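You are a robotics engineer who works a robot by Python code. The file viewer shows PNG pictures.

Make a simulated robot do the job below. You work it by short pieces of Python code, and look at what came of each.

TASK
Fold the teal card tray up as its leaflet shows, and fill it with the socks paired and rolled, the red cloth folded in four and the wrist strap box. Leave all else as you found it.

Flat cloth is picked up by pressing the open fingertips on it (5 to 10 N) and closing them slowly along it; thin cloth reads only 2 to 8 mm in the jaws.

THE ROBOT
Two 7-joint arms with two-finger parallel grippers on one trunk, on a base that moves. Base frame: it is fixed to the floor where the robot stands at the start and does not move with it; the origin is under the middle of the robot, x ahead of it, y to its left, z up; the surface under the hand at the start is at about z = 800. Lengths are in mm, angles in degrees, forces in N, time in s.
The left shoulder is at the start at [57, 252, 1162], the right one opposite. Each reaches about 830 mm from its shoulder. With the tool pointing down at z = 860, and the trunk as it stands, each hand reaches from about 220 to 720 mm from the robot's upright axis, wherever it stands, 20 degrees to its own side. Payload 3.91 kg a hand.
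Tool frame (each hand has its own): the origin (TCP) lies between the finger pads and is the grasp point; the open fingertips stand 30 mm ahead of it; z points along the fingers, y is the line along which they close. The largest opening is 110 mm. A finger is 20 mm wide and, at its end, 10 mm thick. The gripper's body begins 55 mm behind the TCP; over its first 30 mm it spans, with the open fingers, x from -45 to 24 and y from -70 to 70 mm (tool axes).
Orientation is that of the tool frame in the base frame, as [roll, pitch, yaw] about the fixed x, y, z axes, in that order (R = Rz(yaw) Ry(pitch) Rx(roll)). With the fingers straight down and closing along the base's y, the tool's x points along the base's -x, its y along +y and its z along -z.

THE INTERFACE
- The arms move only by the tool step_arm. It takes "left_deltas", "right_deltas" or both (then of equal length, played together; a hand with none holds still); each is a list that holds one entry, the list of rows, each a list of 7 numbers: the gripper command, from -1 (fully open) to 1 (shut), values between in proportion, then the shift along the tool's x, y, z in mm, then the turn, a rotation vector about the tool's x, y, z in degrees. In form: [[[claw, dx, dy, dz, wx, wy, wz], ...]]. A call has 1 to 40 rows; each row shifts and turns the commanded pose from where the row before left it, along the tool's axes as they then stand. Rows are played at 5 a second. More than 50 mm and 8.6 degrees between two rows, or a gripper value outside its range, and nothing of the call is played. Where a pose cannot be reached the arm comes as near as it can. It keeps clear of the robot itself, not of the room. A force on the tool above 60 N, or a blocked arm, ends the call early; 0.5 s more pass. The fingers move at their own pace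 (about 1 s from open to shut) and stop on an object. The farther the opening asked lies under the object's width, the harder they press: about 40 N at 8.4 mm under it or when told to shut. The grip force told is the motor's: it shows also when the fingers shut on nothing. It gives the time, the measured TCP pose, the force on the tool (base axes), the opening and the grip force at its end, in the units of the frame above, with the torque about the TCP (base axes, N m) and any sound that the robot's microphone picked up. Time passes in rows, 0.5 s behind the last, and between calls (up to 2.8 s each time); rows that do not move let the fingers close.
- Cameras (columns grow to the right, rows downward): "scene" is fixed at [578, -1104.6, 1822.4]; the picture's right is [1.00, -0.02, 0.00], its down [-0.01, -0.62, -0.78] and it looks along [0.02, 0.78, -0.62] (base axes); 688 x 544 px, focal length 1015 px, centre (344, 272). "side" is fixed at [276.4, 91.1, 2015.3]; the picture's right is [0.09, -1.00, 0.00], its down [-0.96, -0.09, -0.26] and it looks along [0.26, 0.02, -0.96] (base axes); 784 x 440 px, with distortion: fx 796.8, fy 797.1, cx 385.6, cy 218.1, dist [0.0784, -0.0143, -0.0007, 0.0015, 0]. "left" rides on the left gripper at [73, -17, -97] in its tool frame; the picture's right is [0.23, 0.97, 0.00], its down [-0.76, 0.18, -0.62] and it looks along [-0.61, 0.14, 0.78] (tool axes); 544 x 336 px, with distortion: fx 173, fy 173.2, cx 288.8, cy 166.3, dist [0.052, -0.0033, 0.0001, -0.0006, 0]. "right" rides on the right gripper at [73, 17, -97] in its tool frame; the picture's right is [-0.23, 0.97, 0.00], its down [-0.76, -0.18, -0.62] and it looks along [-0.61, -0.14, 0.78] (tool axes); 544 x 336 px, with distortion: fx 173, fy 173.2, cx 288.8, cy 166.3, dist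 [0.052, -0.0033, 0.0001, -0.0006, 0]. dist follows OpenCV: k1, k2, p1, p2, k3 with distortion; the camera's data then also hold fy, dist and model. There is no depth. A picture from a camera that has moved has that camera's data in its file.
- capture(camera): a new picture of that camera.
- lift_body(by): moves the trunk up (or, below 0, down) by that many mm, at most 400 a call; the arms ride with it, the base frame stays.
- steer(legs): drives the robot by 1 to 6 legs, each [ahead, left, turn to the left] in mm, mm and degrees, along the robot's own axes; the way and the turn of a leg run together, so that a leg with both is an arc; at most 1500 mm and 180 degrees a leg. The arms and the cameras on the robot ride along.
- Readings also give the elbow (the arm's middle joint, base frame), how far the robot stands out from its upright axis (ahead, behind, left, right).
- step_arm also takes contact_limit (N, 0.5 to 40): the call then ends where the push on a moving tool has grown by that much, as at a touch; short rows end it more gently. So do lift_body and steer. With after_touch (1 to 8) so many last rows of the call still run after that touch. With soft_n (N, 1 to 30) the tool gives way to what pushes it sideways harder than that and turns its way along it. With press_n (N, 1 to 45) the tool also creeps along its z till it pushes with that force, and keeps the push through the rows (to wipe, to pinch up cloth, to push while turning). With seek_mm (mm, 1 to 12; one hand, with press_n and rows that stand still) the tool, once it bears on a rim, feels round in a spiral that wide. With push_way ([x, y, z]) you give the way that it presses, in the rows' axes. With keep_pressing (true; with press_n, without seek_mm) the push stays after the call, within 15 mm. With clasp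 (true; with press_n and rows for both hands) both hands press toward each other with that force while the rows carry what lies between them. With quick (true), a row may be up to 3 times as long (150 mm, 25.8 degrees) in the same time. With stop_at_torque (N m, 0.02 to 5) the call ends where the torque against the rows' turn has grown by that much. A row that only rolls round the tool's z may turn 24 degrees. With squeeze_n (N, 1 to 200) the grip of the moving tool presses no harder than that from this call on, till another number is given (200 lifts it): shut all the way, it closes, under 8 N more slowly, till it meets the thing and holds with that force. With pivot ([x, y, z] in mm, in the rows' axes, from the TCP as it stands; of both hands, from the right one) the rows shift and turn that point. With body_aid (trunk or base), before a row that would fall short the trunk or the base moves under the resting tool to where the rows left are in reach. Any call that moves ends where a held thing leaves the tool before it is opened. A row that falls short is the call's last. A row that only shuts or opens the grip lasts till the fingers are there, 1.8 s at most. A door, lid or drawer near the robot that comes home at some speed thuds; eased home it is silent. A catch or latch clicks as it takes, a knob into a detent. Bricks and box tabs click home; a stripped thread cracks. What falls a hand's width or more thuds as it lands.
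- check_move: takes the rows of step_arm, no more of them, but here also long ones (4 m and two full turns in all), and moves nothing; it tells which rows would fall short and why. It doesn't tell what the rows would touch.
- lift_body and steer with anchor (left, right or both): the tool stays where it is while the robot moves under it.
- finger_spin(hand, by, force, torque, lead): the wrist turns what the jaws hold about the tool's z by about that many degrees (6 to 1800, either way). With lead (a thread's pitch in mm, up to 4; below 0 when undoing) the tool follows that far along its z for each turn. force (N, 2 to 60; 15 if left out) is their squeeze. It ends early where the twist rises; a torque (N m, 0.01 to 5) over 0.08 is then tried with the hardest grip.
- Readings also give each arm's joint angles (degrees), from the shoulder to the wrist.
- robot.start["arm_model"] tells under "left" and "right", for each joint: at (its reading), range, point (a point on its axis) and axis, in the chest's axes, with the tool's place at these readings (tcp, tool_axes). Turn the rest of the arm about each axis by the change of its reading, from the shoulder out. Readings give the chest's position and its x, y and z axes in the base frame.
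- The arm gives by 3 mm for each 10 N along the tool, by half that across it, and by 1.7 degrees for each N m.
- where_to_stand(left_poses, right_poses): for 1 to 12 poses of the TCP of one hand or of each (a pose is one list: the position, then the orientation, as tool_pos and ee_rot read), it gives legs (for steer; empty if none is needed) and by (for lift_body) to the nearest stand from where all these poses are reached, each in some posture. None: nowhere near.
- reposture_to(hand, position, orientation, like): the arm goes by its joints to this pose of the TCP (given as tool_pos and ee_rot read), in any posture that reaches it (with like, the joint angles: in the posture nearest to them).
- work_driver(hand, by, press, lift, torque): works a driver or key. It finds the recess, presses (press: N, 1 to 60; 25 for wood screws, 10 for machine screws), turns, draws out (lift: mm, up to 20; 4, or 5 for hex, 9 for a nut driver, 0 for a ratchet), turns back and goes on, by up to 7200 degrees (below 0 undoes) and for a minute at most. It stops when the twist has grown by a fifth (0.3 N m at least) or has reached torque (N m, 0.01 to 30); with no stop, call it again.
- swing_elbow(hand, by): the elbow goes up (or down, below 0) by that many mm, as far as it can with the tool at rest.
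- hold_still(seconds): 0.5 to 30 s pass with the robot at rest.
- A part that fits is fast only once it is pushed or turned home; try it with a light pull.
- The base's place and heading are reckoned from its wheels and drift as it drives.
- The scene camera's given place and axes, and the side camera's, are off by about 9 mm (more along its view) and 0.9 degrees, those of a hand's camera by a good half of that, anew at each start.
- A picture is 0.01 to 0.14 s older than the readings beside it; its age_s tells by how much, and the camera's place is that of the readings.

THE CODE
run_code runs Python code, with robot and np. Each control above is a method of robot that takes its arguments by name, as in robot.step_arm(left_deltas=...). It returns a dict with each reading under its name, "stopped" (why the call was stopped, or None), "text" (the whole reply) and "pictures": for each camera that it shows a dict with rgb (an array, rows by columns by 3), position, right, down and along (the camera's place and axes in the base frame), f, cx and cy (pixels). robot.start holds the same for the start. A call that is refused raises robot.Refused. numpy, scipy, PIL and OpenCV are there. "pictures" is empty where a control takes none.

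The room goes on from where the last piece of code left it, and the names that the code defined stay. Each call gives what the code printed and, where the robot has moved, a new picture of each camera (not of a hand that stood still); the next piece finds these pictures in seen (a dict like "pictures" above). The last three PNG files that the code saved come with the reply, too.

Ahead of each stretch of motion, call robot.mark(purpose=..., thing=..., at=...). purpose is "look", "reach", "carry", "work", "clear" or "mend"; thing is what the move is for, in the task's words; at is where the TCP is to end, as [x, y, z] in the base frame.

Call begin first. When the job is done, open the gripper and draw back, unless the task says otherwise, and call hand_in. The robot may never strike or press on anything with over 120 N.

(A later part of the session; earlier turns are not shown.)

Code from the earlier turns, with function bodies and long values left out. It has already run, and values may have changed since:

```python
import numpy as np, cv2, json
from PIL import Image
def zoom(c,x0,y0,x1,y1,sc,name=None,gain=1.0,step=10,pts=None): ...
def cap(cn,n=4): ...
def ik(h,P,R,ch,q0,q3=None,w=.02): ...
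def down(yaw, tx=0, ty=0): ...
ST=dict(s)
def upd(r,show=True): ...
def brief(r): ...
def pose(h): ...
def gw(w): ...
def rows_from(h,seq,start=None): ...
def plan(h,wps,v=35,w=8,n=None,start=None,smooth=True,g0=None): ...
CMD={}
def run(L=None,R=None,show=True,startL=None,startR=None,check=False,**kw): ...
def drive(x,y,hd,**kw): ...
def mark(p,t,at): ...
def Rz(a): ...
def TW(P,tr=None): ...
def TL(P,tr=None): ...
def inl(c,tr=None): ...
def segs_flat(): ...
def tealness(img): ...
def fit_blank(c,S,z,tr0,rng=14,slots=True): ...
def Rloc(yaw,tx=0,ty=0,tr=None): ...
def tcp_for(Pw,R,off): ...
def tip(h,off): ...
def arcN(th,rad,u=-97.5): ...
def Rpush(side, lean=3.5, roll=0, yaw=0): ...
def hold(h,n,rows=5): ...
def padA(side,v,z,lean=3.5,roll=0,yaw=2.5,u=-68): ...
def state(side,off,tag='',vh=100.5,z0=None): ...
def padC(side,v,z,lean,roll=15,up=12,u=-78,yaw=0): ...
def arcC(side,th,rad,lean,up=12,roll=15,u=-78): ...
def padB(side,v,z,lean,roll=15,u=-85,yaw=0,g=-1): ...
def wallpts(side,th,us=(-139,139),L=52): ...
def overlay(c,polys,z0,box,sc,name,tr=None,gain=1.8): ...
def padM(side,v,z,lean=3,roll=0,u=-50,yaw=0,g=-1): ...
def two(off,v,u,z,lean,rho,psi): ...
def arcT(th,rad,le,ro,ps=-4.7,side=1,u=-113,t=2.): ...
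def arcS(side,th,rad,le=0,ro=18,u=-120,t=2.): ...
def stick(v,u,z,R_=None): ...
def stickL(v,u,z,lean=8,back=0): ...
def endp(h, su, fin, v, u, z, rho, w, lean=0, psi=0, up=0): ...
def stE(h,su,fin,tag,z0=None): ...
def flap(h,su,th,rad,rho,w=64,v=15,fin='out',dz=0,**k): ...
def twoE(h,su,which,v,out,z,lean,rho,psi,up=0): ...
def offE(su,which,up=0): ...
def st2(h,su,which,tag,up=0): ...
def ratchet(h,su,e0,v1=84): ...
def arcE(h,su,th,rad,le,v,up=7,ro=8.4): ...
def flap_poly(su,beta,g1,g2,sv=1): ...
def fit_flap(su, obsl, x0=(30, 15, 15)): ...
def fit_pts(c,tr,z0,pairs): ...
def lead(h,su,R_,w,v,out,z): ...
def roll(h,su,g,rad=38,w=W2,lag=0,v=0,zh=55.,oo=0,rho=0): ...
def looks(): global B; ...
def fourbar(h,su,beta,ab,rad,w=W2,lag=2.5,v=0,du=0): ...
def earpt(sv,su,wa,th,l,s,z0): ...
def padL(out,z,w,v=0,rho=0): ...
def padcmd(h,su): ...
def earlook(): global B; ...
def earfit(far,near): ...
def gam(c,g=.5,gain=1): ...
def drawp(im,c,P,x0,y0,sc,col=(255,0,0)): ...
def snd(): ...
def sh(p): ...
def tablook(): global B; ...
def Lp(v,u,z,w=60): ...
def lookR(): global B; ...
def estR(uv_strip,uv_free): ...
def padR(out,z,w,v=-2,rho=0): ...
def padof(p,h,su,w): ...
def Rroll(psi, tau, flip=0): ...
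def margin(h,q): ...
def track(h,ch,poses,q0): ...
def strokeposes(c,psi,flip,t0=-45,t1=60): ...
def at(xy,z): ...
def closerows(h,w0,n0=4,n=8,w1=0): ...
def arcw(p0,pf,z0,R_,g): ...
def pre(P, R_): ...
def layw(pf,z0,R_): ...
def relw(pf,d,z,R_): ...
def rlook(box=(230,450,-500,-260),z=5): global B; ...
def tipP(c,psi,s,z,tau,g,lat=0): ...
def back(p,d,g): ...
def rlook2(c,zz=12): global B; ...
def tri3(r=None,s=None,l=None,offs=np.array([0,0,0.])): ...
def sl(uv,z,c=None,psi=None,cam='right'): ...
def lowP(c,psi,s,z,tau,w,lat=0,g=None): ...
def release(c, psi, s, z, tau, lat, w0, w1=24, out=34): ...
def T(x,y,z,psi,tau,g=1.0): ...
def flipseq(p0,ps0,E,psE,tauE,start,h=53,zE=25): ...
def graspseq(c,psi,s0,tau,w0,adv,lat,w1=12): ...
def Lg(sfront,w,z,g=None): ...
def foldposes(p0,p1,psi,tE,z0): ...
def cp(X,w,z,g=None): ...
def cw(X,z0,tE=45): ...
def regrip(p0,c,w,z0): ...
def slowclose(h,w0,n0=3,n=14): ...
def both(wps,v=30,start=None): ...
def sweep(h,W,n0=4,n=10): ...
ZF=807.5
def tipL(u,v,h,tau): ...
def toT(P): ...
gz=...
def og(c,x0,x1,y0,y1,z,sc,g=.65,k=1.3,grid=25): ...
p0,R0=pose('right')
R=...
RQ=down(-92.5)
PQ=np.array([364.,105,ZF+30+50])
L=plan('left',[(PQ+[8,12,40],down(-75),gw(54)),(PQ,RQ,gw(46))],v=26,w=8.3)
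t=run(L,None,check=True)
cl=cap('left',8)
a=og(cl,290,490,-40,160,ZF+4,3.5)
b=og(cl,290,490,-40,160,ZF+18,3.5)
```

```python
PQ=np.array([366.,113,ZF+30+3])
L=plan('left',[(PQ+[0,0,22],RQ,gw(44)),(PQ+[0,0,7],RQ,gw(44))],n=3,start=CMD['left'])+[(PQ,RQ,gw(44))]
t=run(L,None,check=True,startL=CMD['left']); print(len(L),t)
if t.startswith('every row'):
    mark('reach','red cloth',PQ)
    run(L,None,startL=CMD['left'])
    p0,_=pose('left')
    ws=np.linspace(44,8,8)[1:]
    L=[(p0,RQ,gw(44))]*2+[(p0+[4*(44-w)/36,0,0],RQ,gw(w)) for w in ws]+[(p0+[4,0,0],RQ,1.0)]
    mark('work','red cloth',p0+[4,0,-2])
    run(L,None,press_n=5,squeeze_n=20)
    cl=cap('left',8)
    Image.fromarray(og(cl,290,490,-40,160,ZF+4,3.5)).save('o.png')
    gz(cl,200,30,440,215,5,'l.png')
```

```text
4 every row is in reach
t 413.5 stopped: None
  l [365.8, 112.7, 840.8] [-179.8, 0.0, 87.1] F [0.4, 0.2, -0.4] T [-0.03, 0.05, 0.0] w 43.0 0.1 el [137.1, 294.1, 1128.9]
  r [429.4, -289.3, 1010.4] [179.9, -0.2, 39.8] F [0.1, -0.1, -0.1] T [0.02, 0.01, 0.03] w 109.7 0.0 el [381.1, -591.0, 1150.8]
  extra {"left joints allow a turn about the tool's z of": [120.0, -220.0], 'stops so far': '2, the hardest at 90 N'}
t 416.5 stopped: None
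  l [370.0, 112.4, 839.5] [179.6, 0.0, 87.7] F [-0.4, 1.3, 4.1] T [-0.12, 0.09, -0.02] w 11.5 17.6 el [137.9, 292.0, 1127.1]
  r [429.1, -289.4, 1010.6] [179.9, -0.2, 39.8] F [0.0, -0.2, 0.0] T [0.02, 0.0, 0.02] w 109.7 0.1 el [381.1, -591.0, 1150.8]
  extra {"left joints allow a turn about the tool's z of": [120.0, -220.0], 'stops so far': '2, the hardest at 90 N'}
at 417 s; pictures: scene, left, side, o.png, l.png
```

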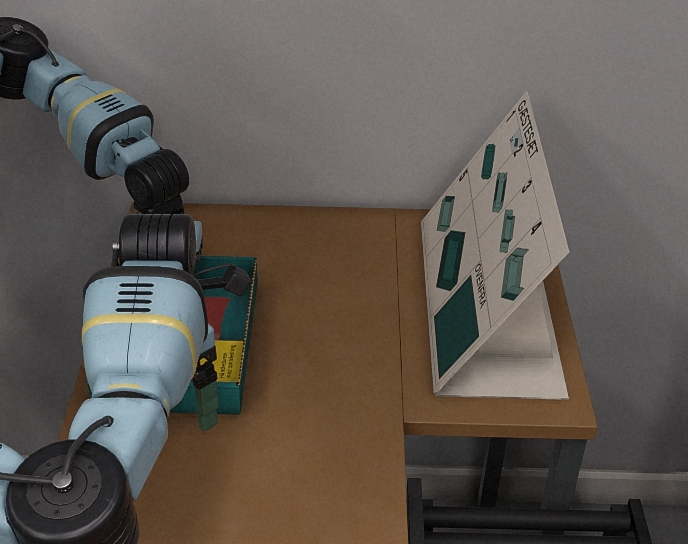

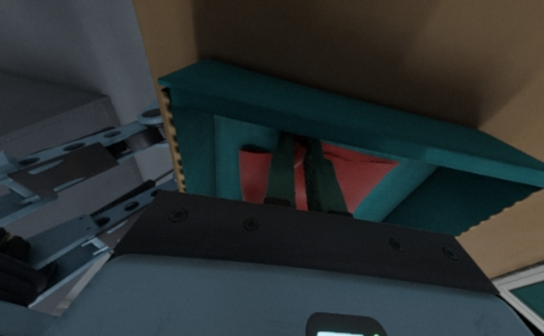

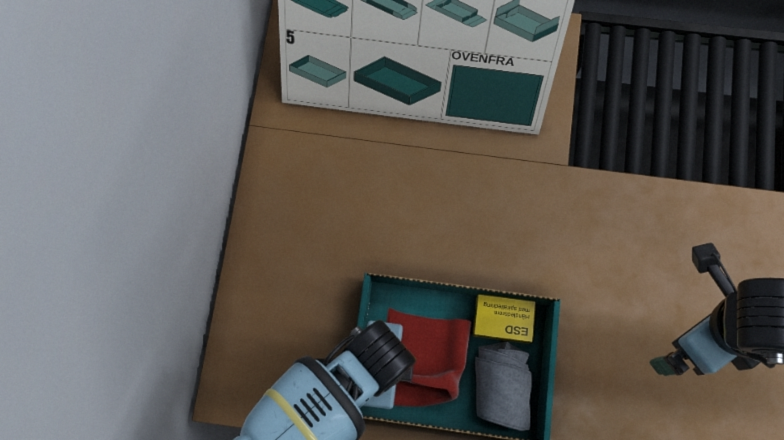

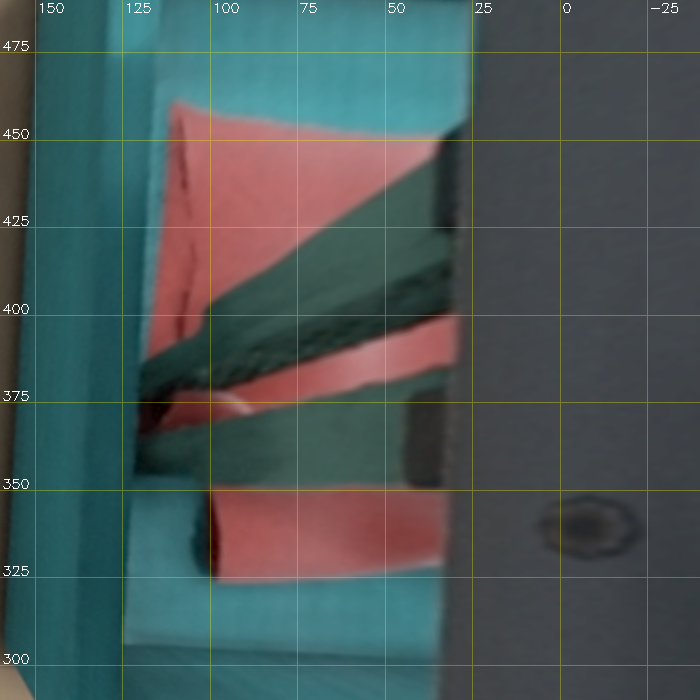

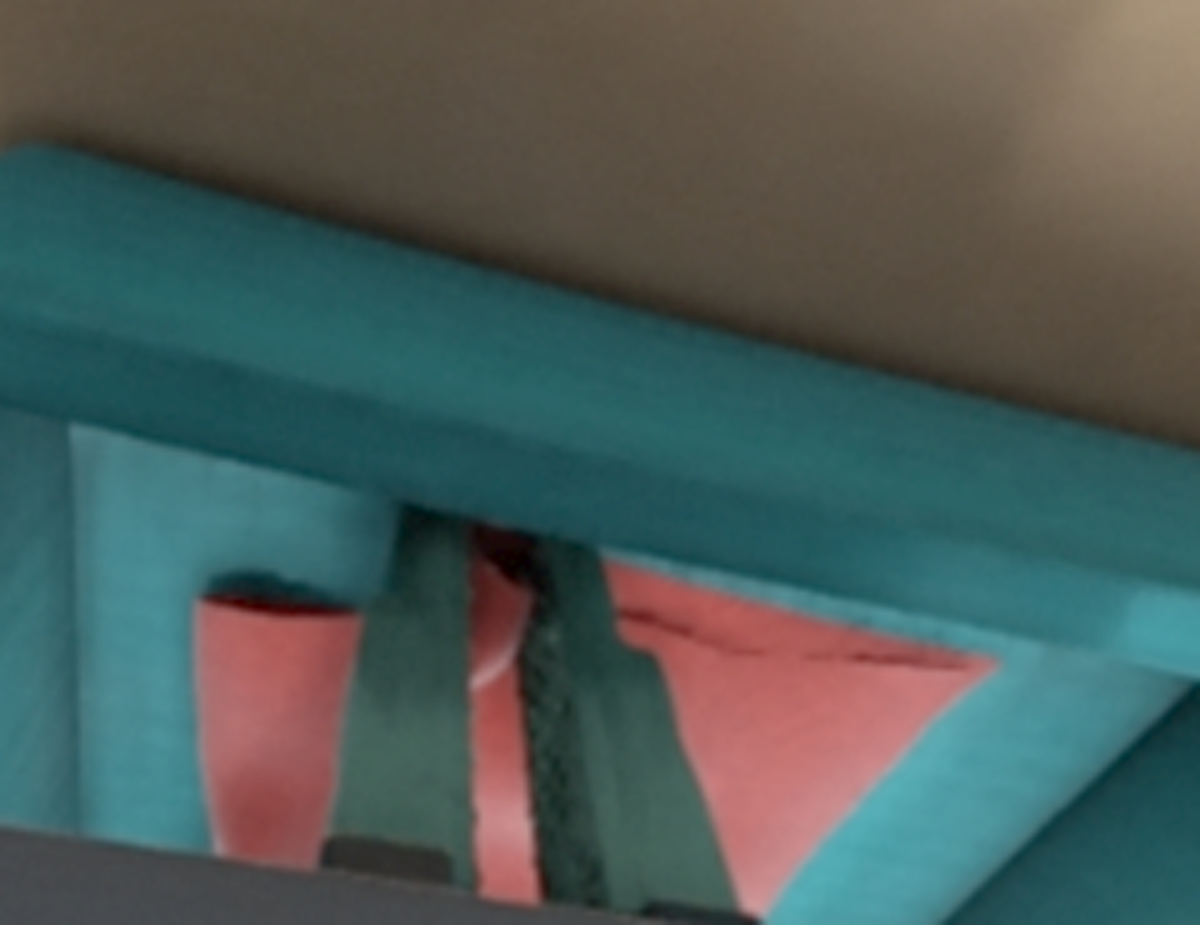

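```python
p0,_=pose('left')
L=plan('left',[(p0+[-2,-4,20],RQ,1.0),(p0+[-10,-14,34],RQ,1.0),(p0+[-21,-21,30],RQ,1.0),(p0+[-21,-20,15],RQ,1.0)],v=11)
t=run(L,None,check=True); print(len(L),t)
if t.startswith('every row'):
    mark('work','red cloth',L[-1][0])
    run(L,None)
    cl=cap('left',8); cs=cap('side',8)
    Image.fromarray(og(cl,290,490,-40,160,ZF+4,3.5)).save('o.png')
    gz(cl,200,30,440,215,5,'l.png')
    Image.fromarray(og(cs,280,500,-150,160,808,3.5)).save('s.png')
```

```text
7 every row is in reach
t 418.3 stopped: None
  l [349.0, 92.2, 851.8] [-179.7, 0.0, 87.7] F [0.9, 0.9, -0.3] T [-0.13, 0.12, 0.0] w 10.8 18.4 el [134.0, 294.8, 1129.2]
  r [429.5, -289.3, 1010.5] [179.9, -0.2, 39.8] F [-0.1, -0.3, 0.1] T [0.03, -0.01, 0.02] w 109.7 0.0 el [381.1, -591.0, 1150.8]
  extra {"left joints allow a turn about the tool's z of": [130.0, -220.0], 'stops so far': '2, the hardest at 90 N'}
at 418 s; pictures: scene, left, side, o.png, l.png, s.png
```

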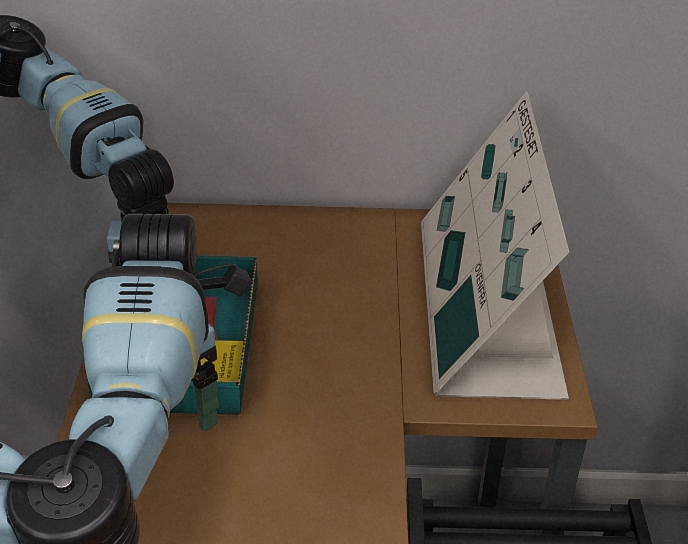

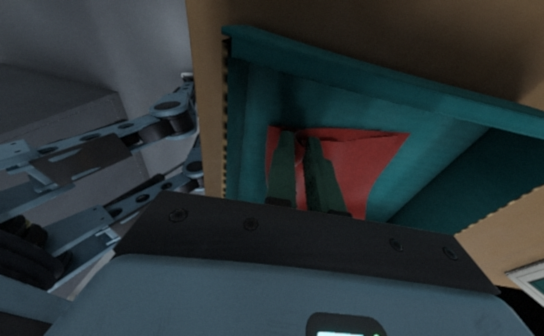

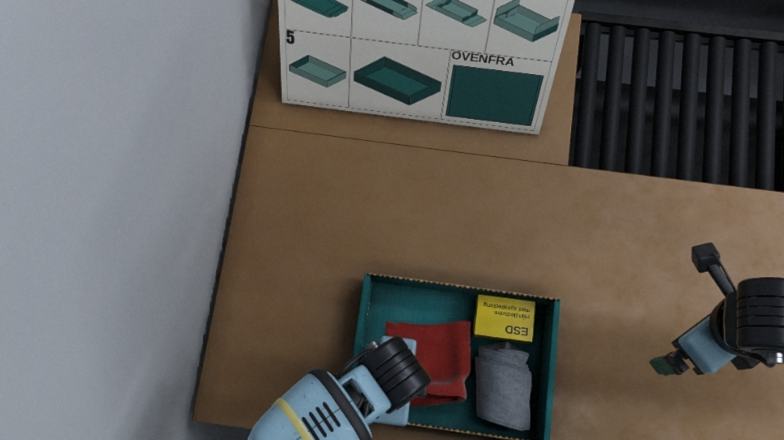

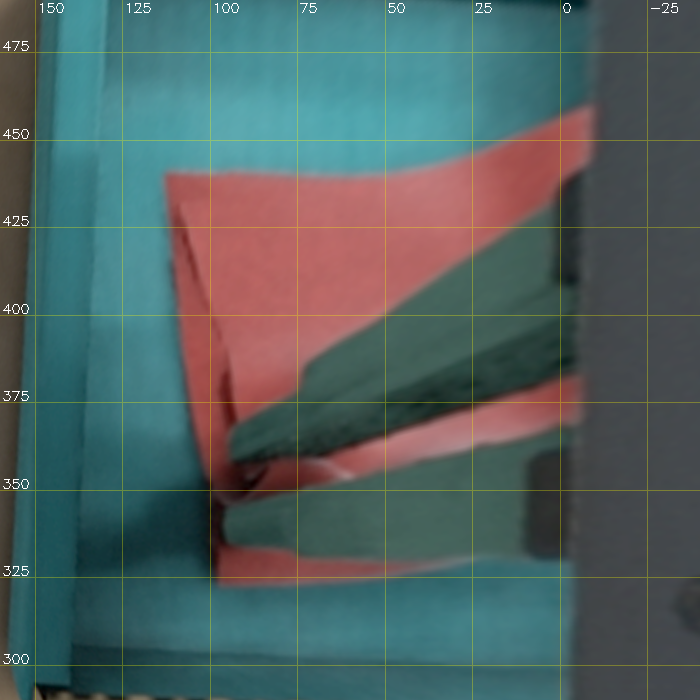

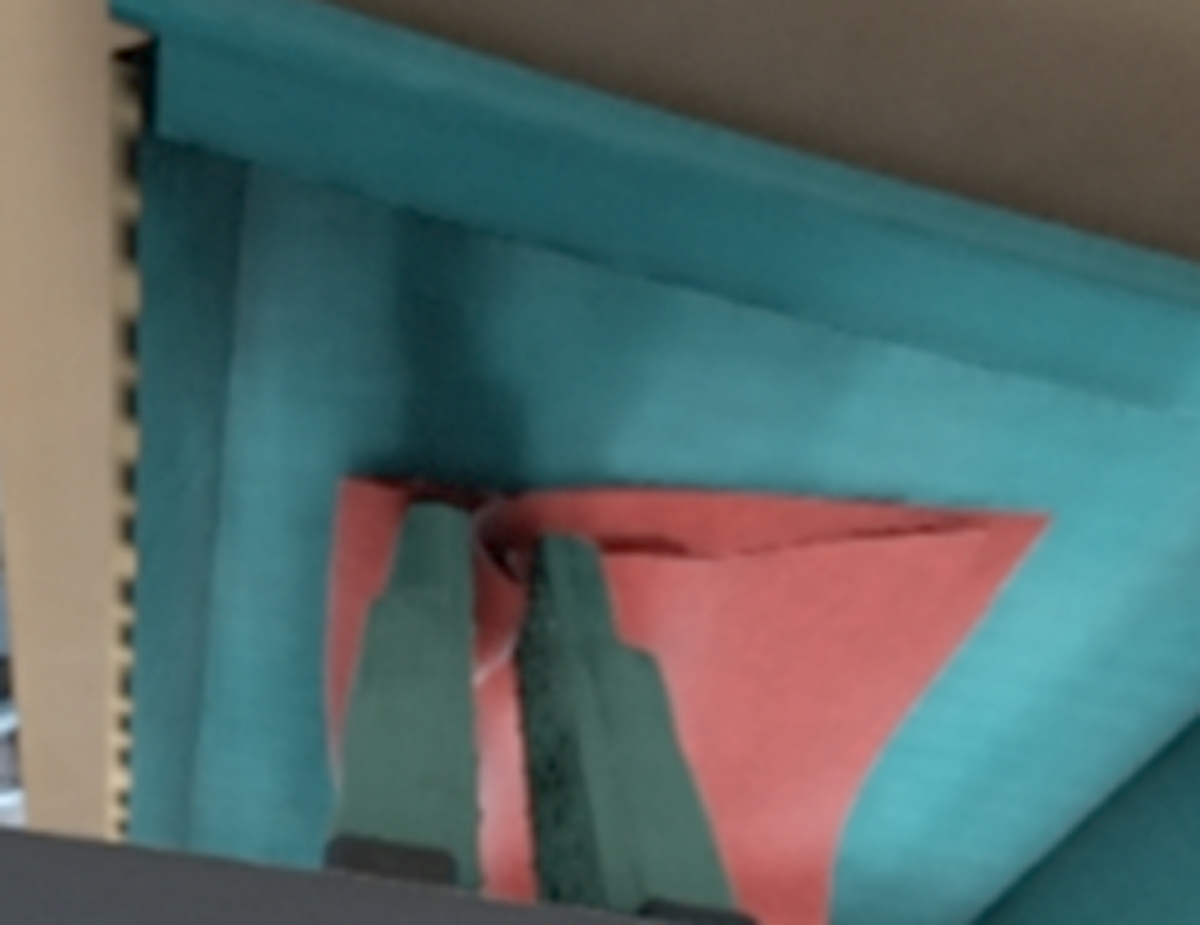

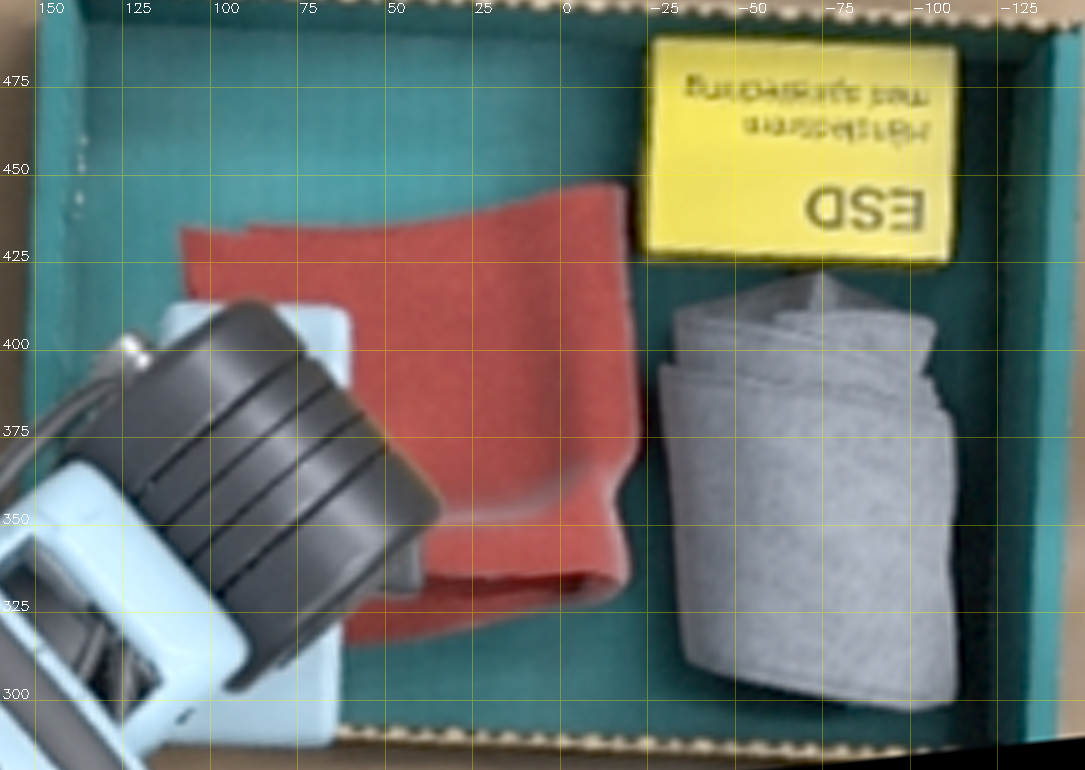

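```python
p0,_=pose('left')
L=[(p0+[-4,0,0],RQ,gw(20)),(p0+[-9,0,0],RQ,gw(30)),(p0+[-9,0,6],RQ,gw(30)),(p0+[-9,0,24],RQ,gw(30)),(p0+[-7,0,55],RQ,gw(30))]
L+=plan('left',[(p0+[15,25,105],RQ,gw(70)),(np.array([450,195,1010.]),down(-80),-1.0)],v=36,start=L[-1][:2],g0=gw(30))
t=run(L,None,check=True); print(len(L),t)
if t.startswith('every row'):
    mark('clear','red cloth',L[-1][0])
    run(L,None)
    cl=cap('left',8); cs=cap('side',8)
    Image.fromarray(og(cl,280,510,-150,165,ZF+4,3.5)).save('o.png')
    Image.fromarray(og(cs,275,505,-155,165,808,3.5)).save('s.png')
```

```text
11 every row is in reach
t 420.9 stopped: None
  l [450.3, 195.6, 1010.5] [179.8, 0.2, 100.0] F [0.7, 0.1, -0.5] T [-0.01, 0.07, 0.0] w 109.9 0.0 el [154.0, 283.9, 1189.9]
  r [429.4, -289.2, 1010.5] [179.9, -0.2, 39.8] F [-0.3, 0.0, 0.3] T [-0.01, -0.05, 0.02] w 109.7 0.1 el [380.8, -590.1, 1150.8]
  extra {"left joints allow a turn about the tool's z of": [110.0, -230.0], 'stops so far': '2, the hardest at 90 N'}
at 421 s; pictures: scene, left, side, o.png, s.png
```

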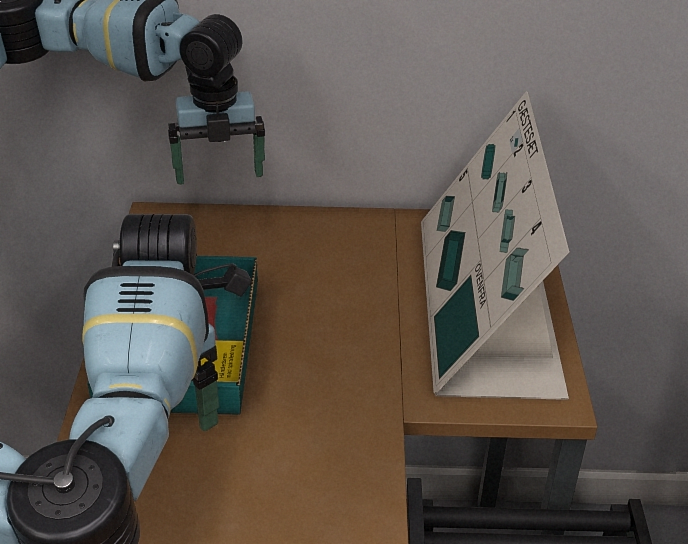

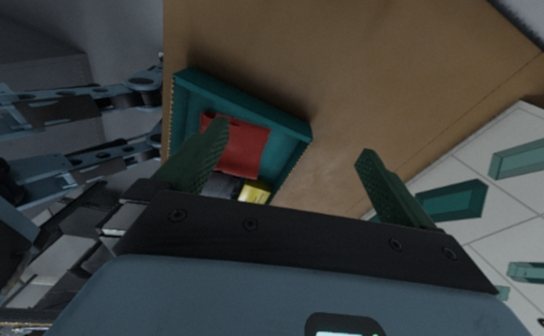

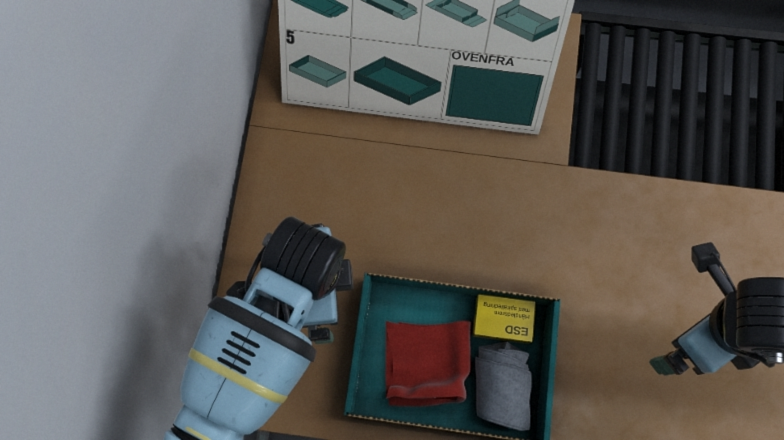

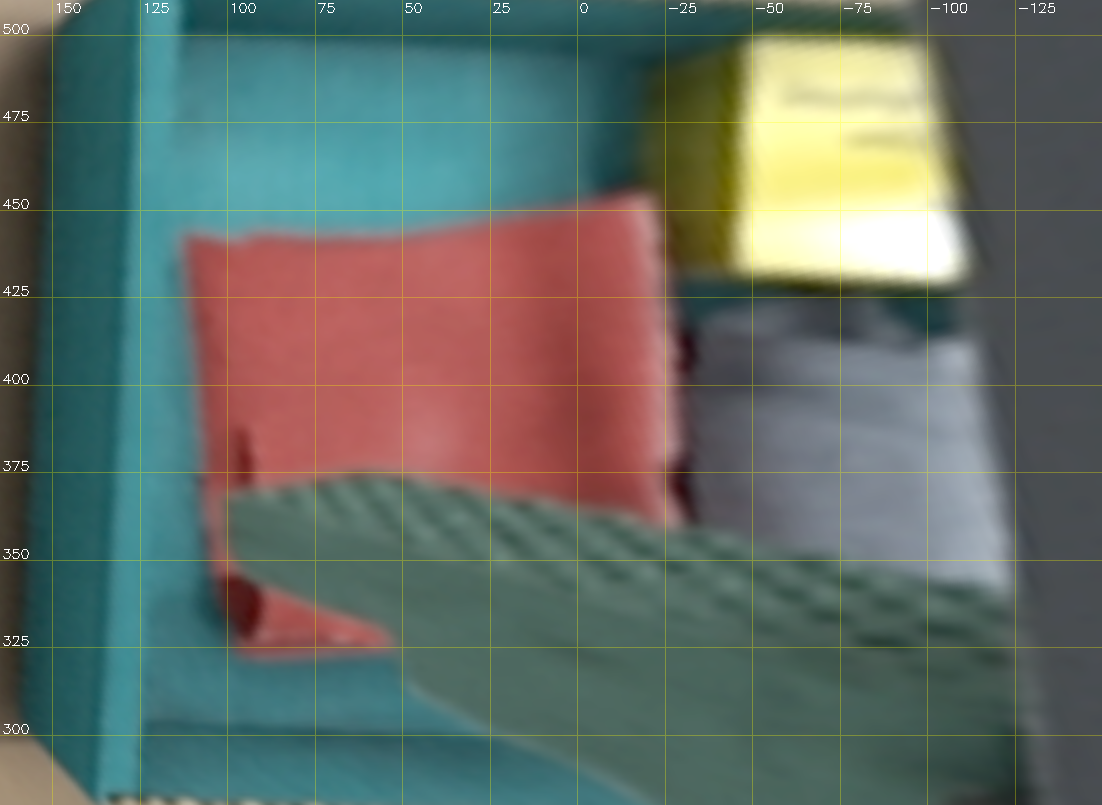

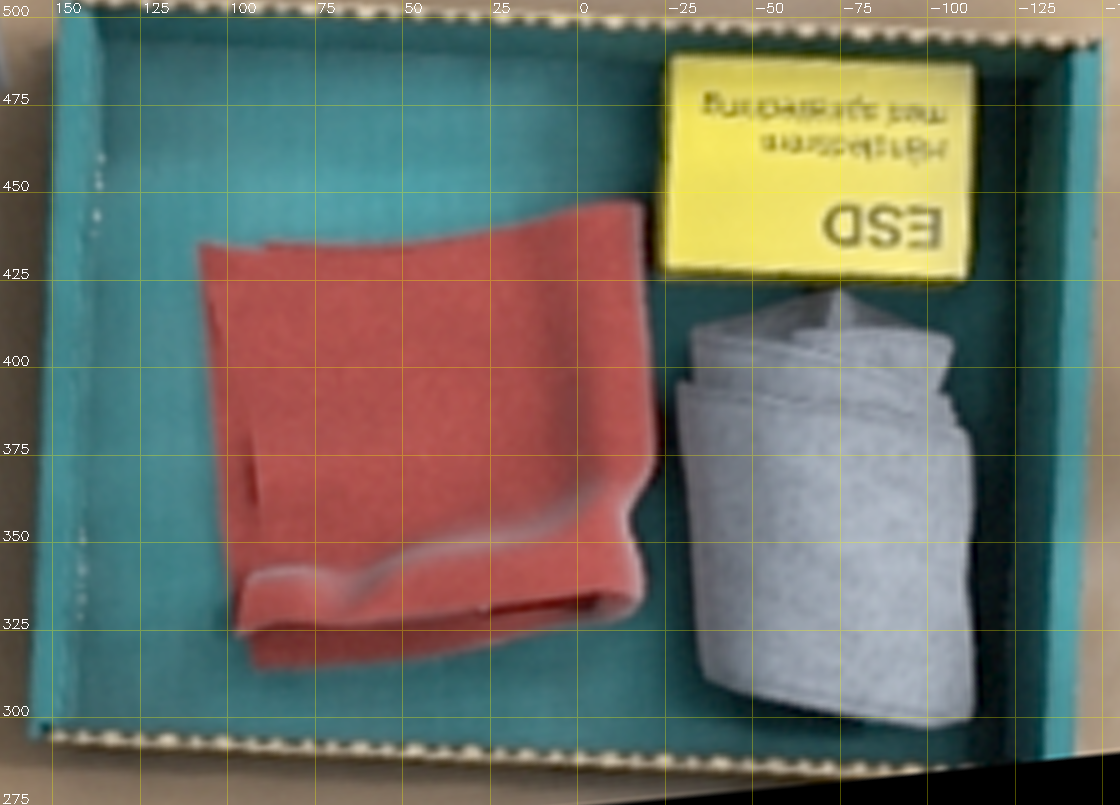

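```python
cs2=cap('side',10); cr=cap('right',6)
d_=np.abs(cs2['rgb'].astype(float)-cs['rgb'].astype(float))[270:440,340:565].mean(axis=2)
print('change in tray region',d_.mean().round(2),np.percentile(d_,99.9).round(1))
zoom(cs2,320,250,600,440,4,'s.png',1.5,40)
gz(cr,0,0,220,150,4,'r.png')
print(ST['left_gripper_width'],ST['right_gripper_width'],pose('left')[0],pose('right')[0])
```

```text
change in tray region 0.47 2.0
109.9 109.7 [ 450.3  195.6 1010.5] [ 429.4 -289.2 1010.5]
at 421 s; pictures: s.png, r.png
```

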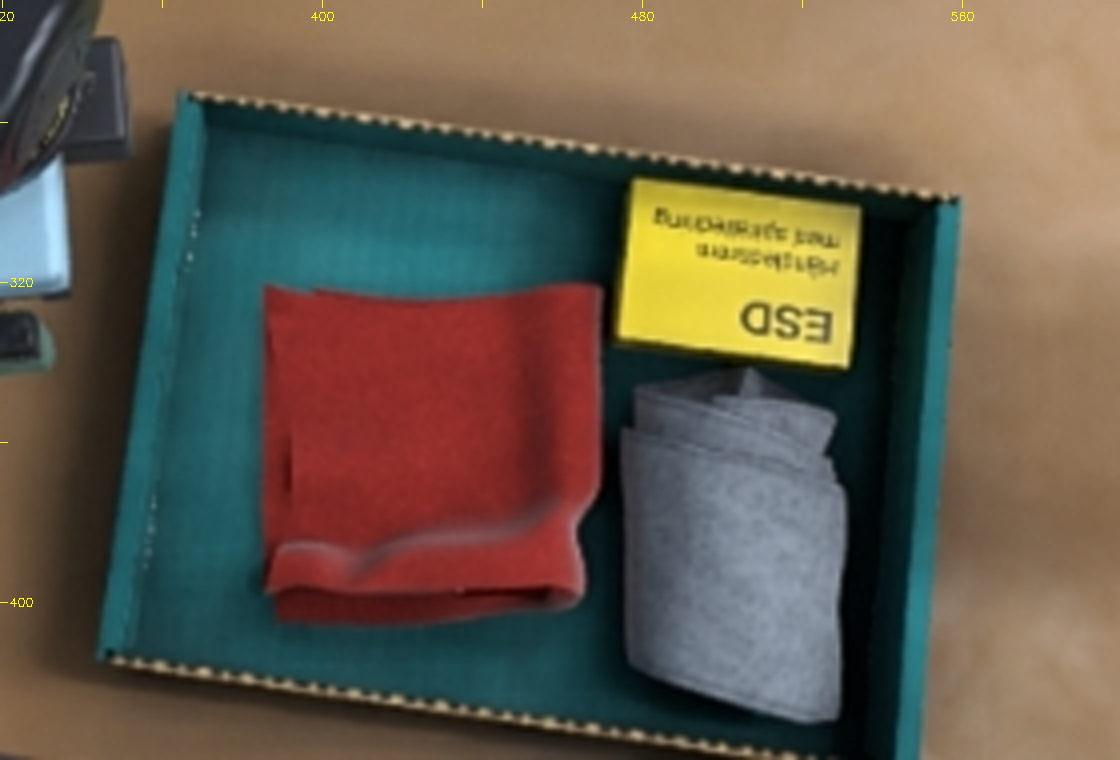

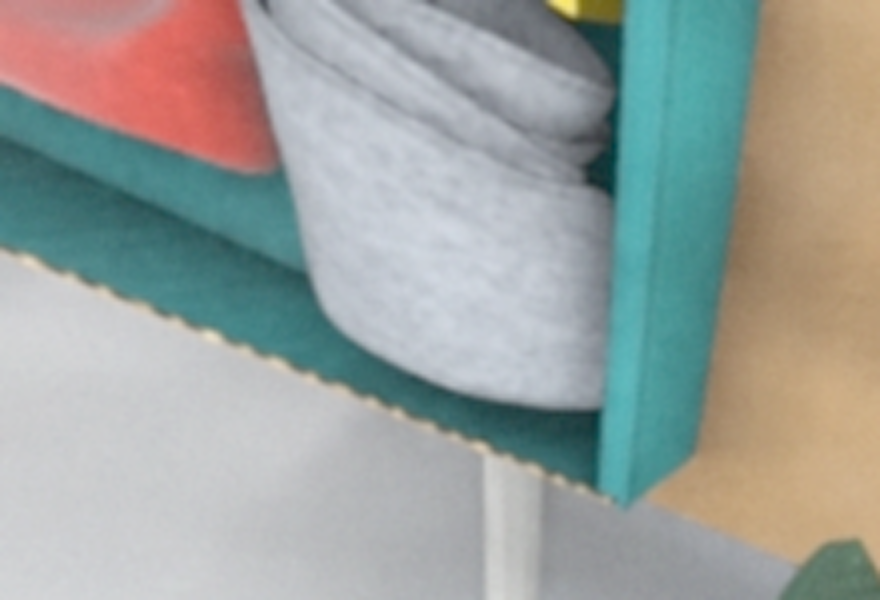

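Request:
hand_in()

```text
Handed in.
```

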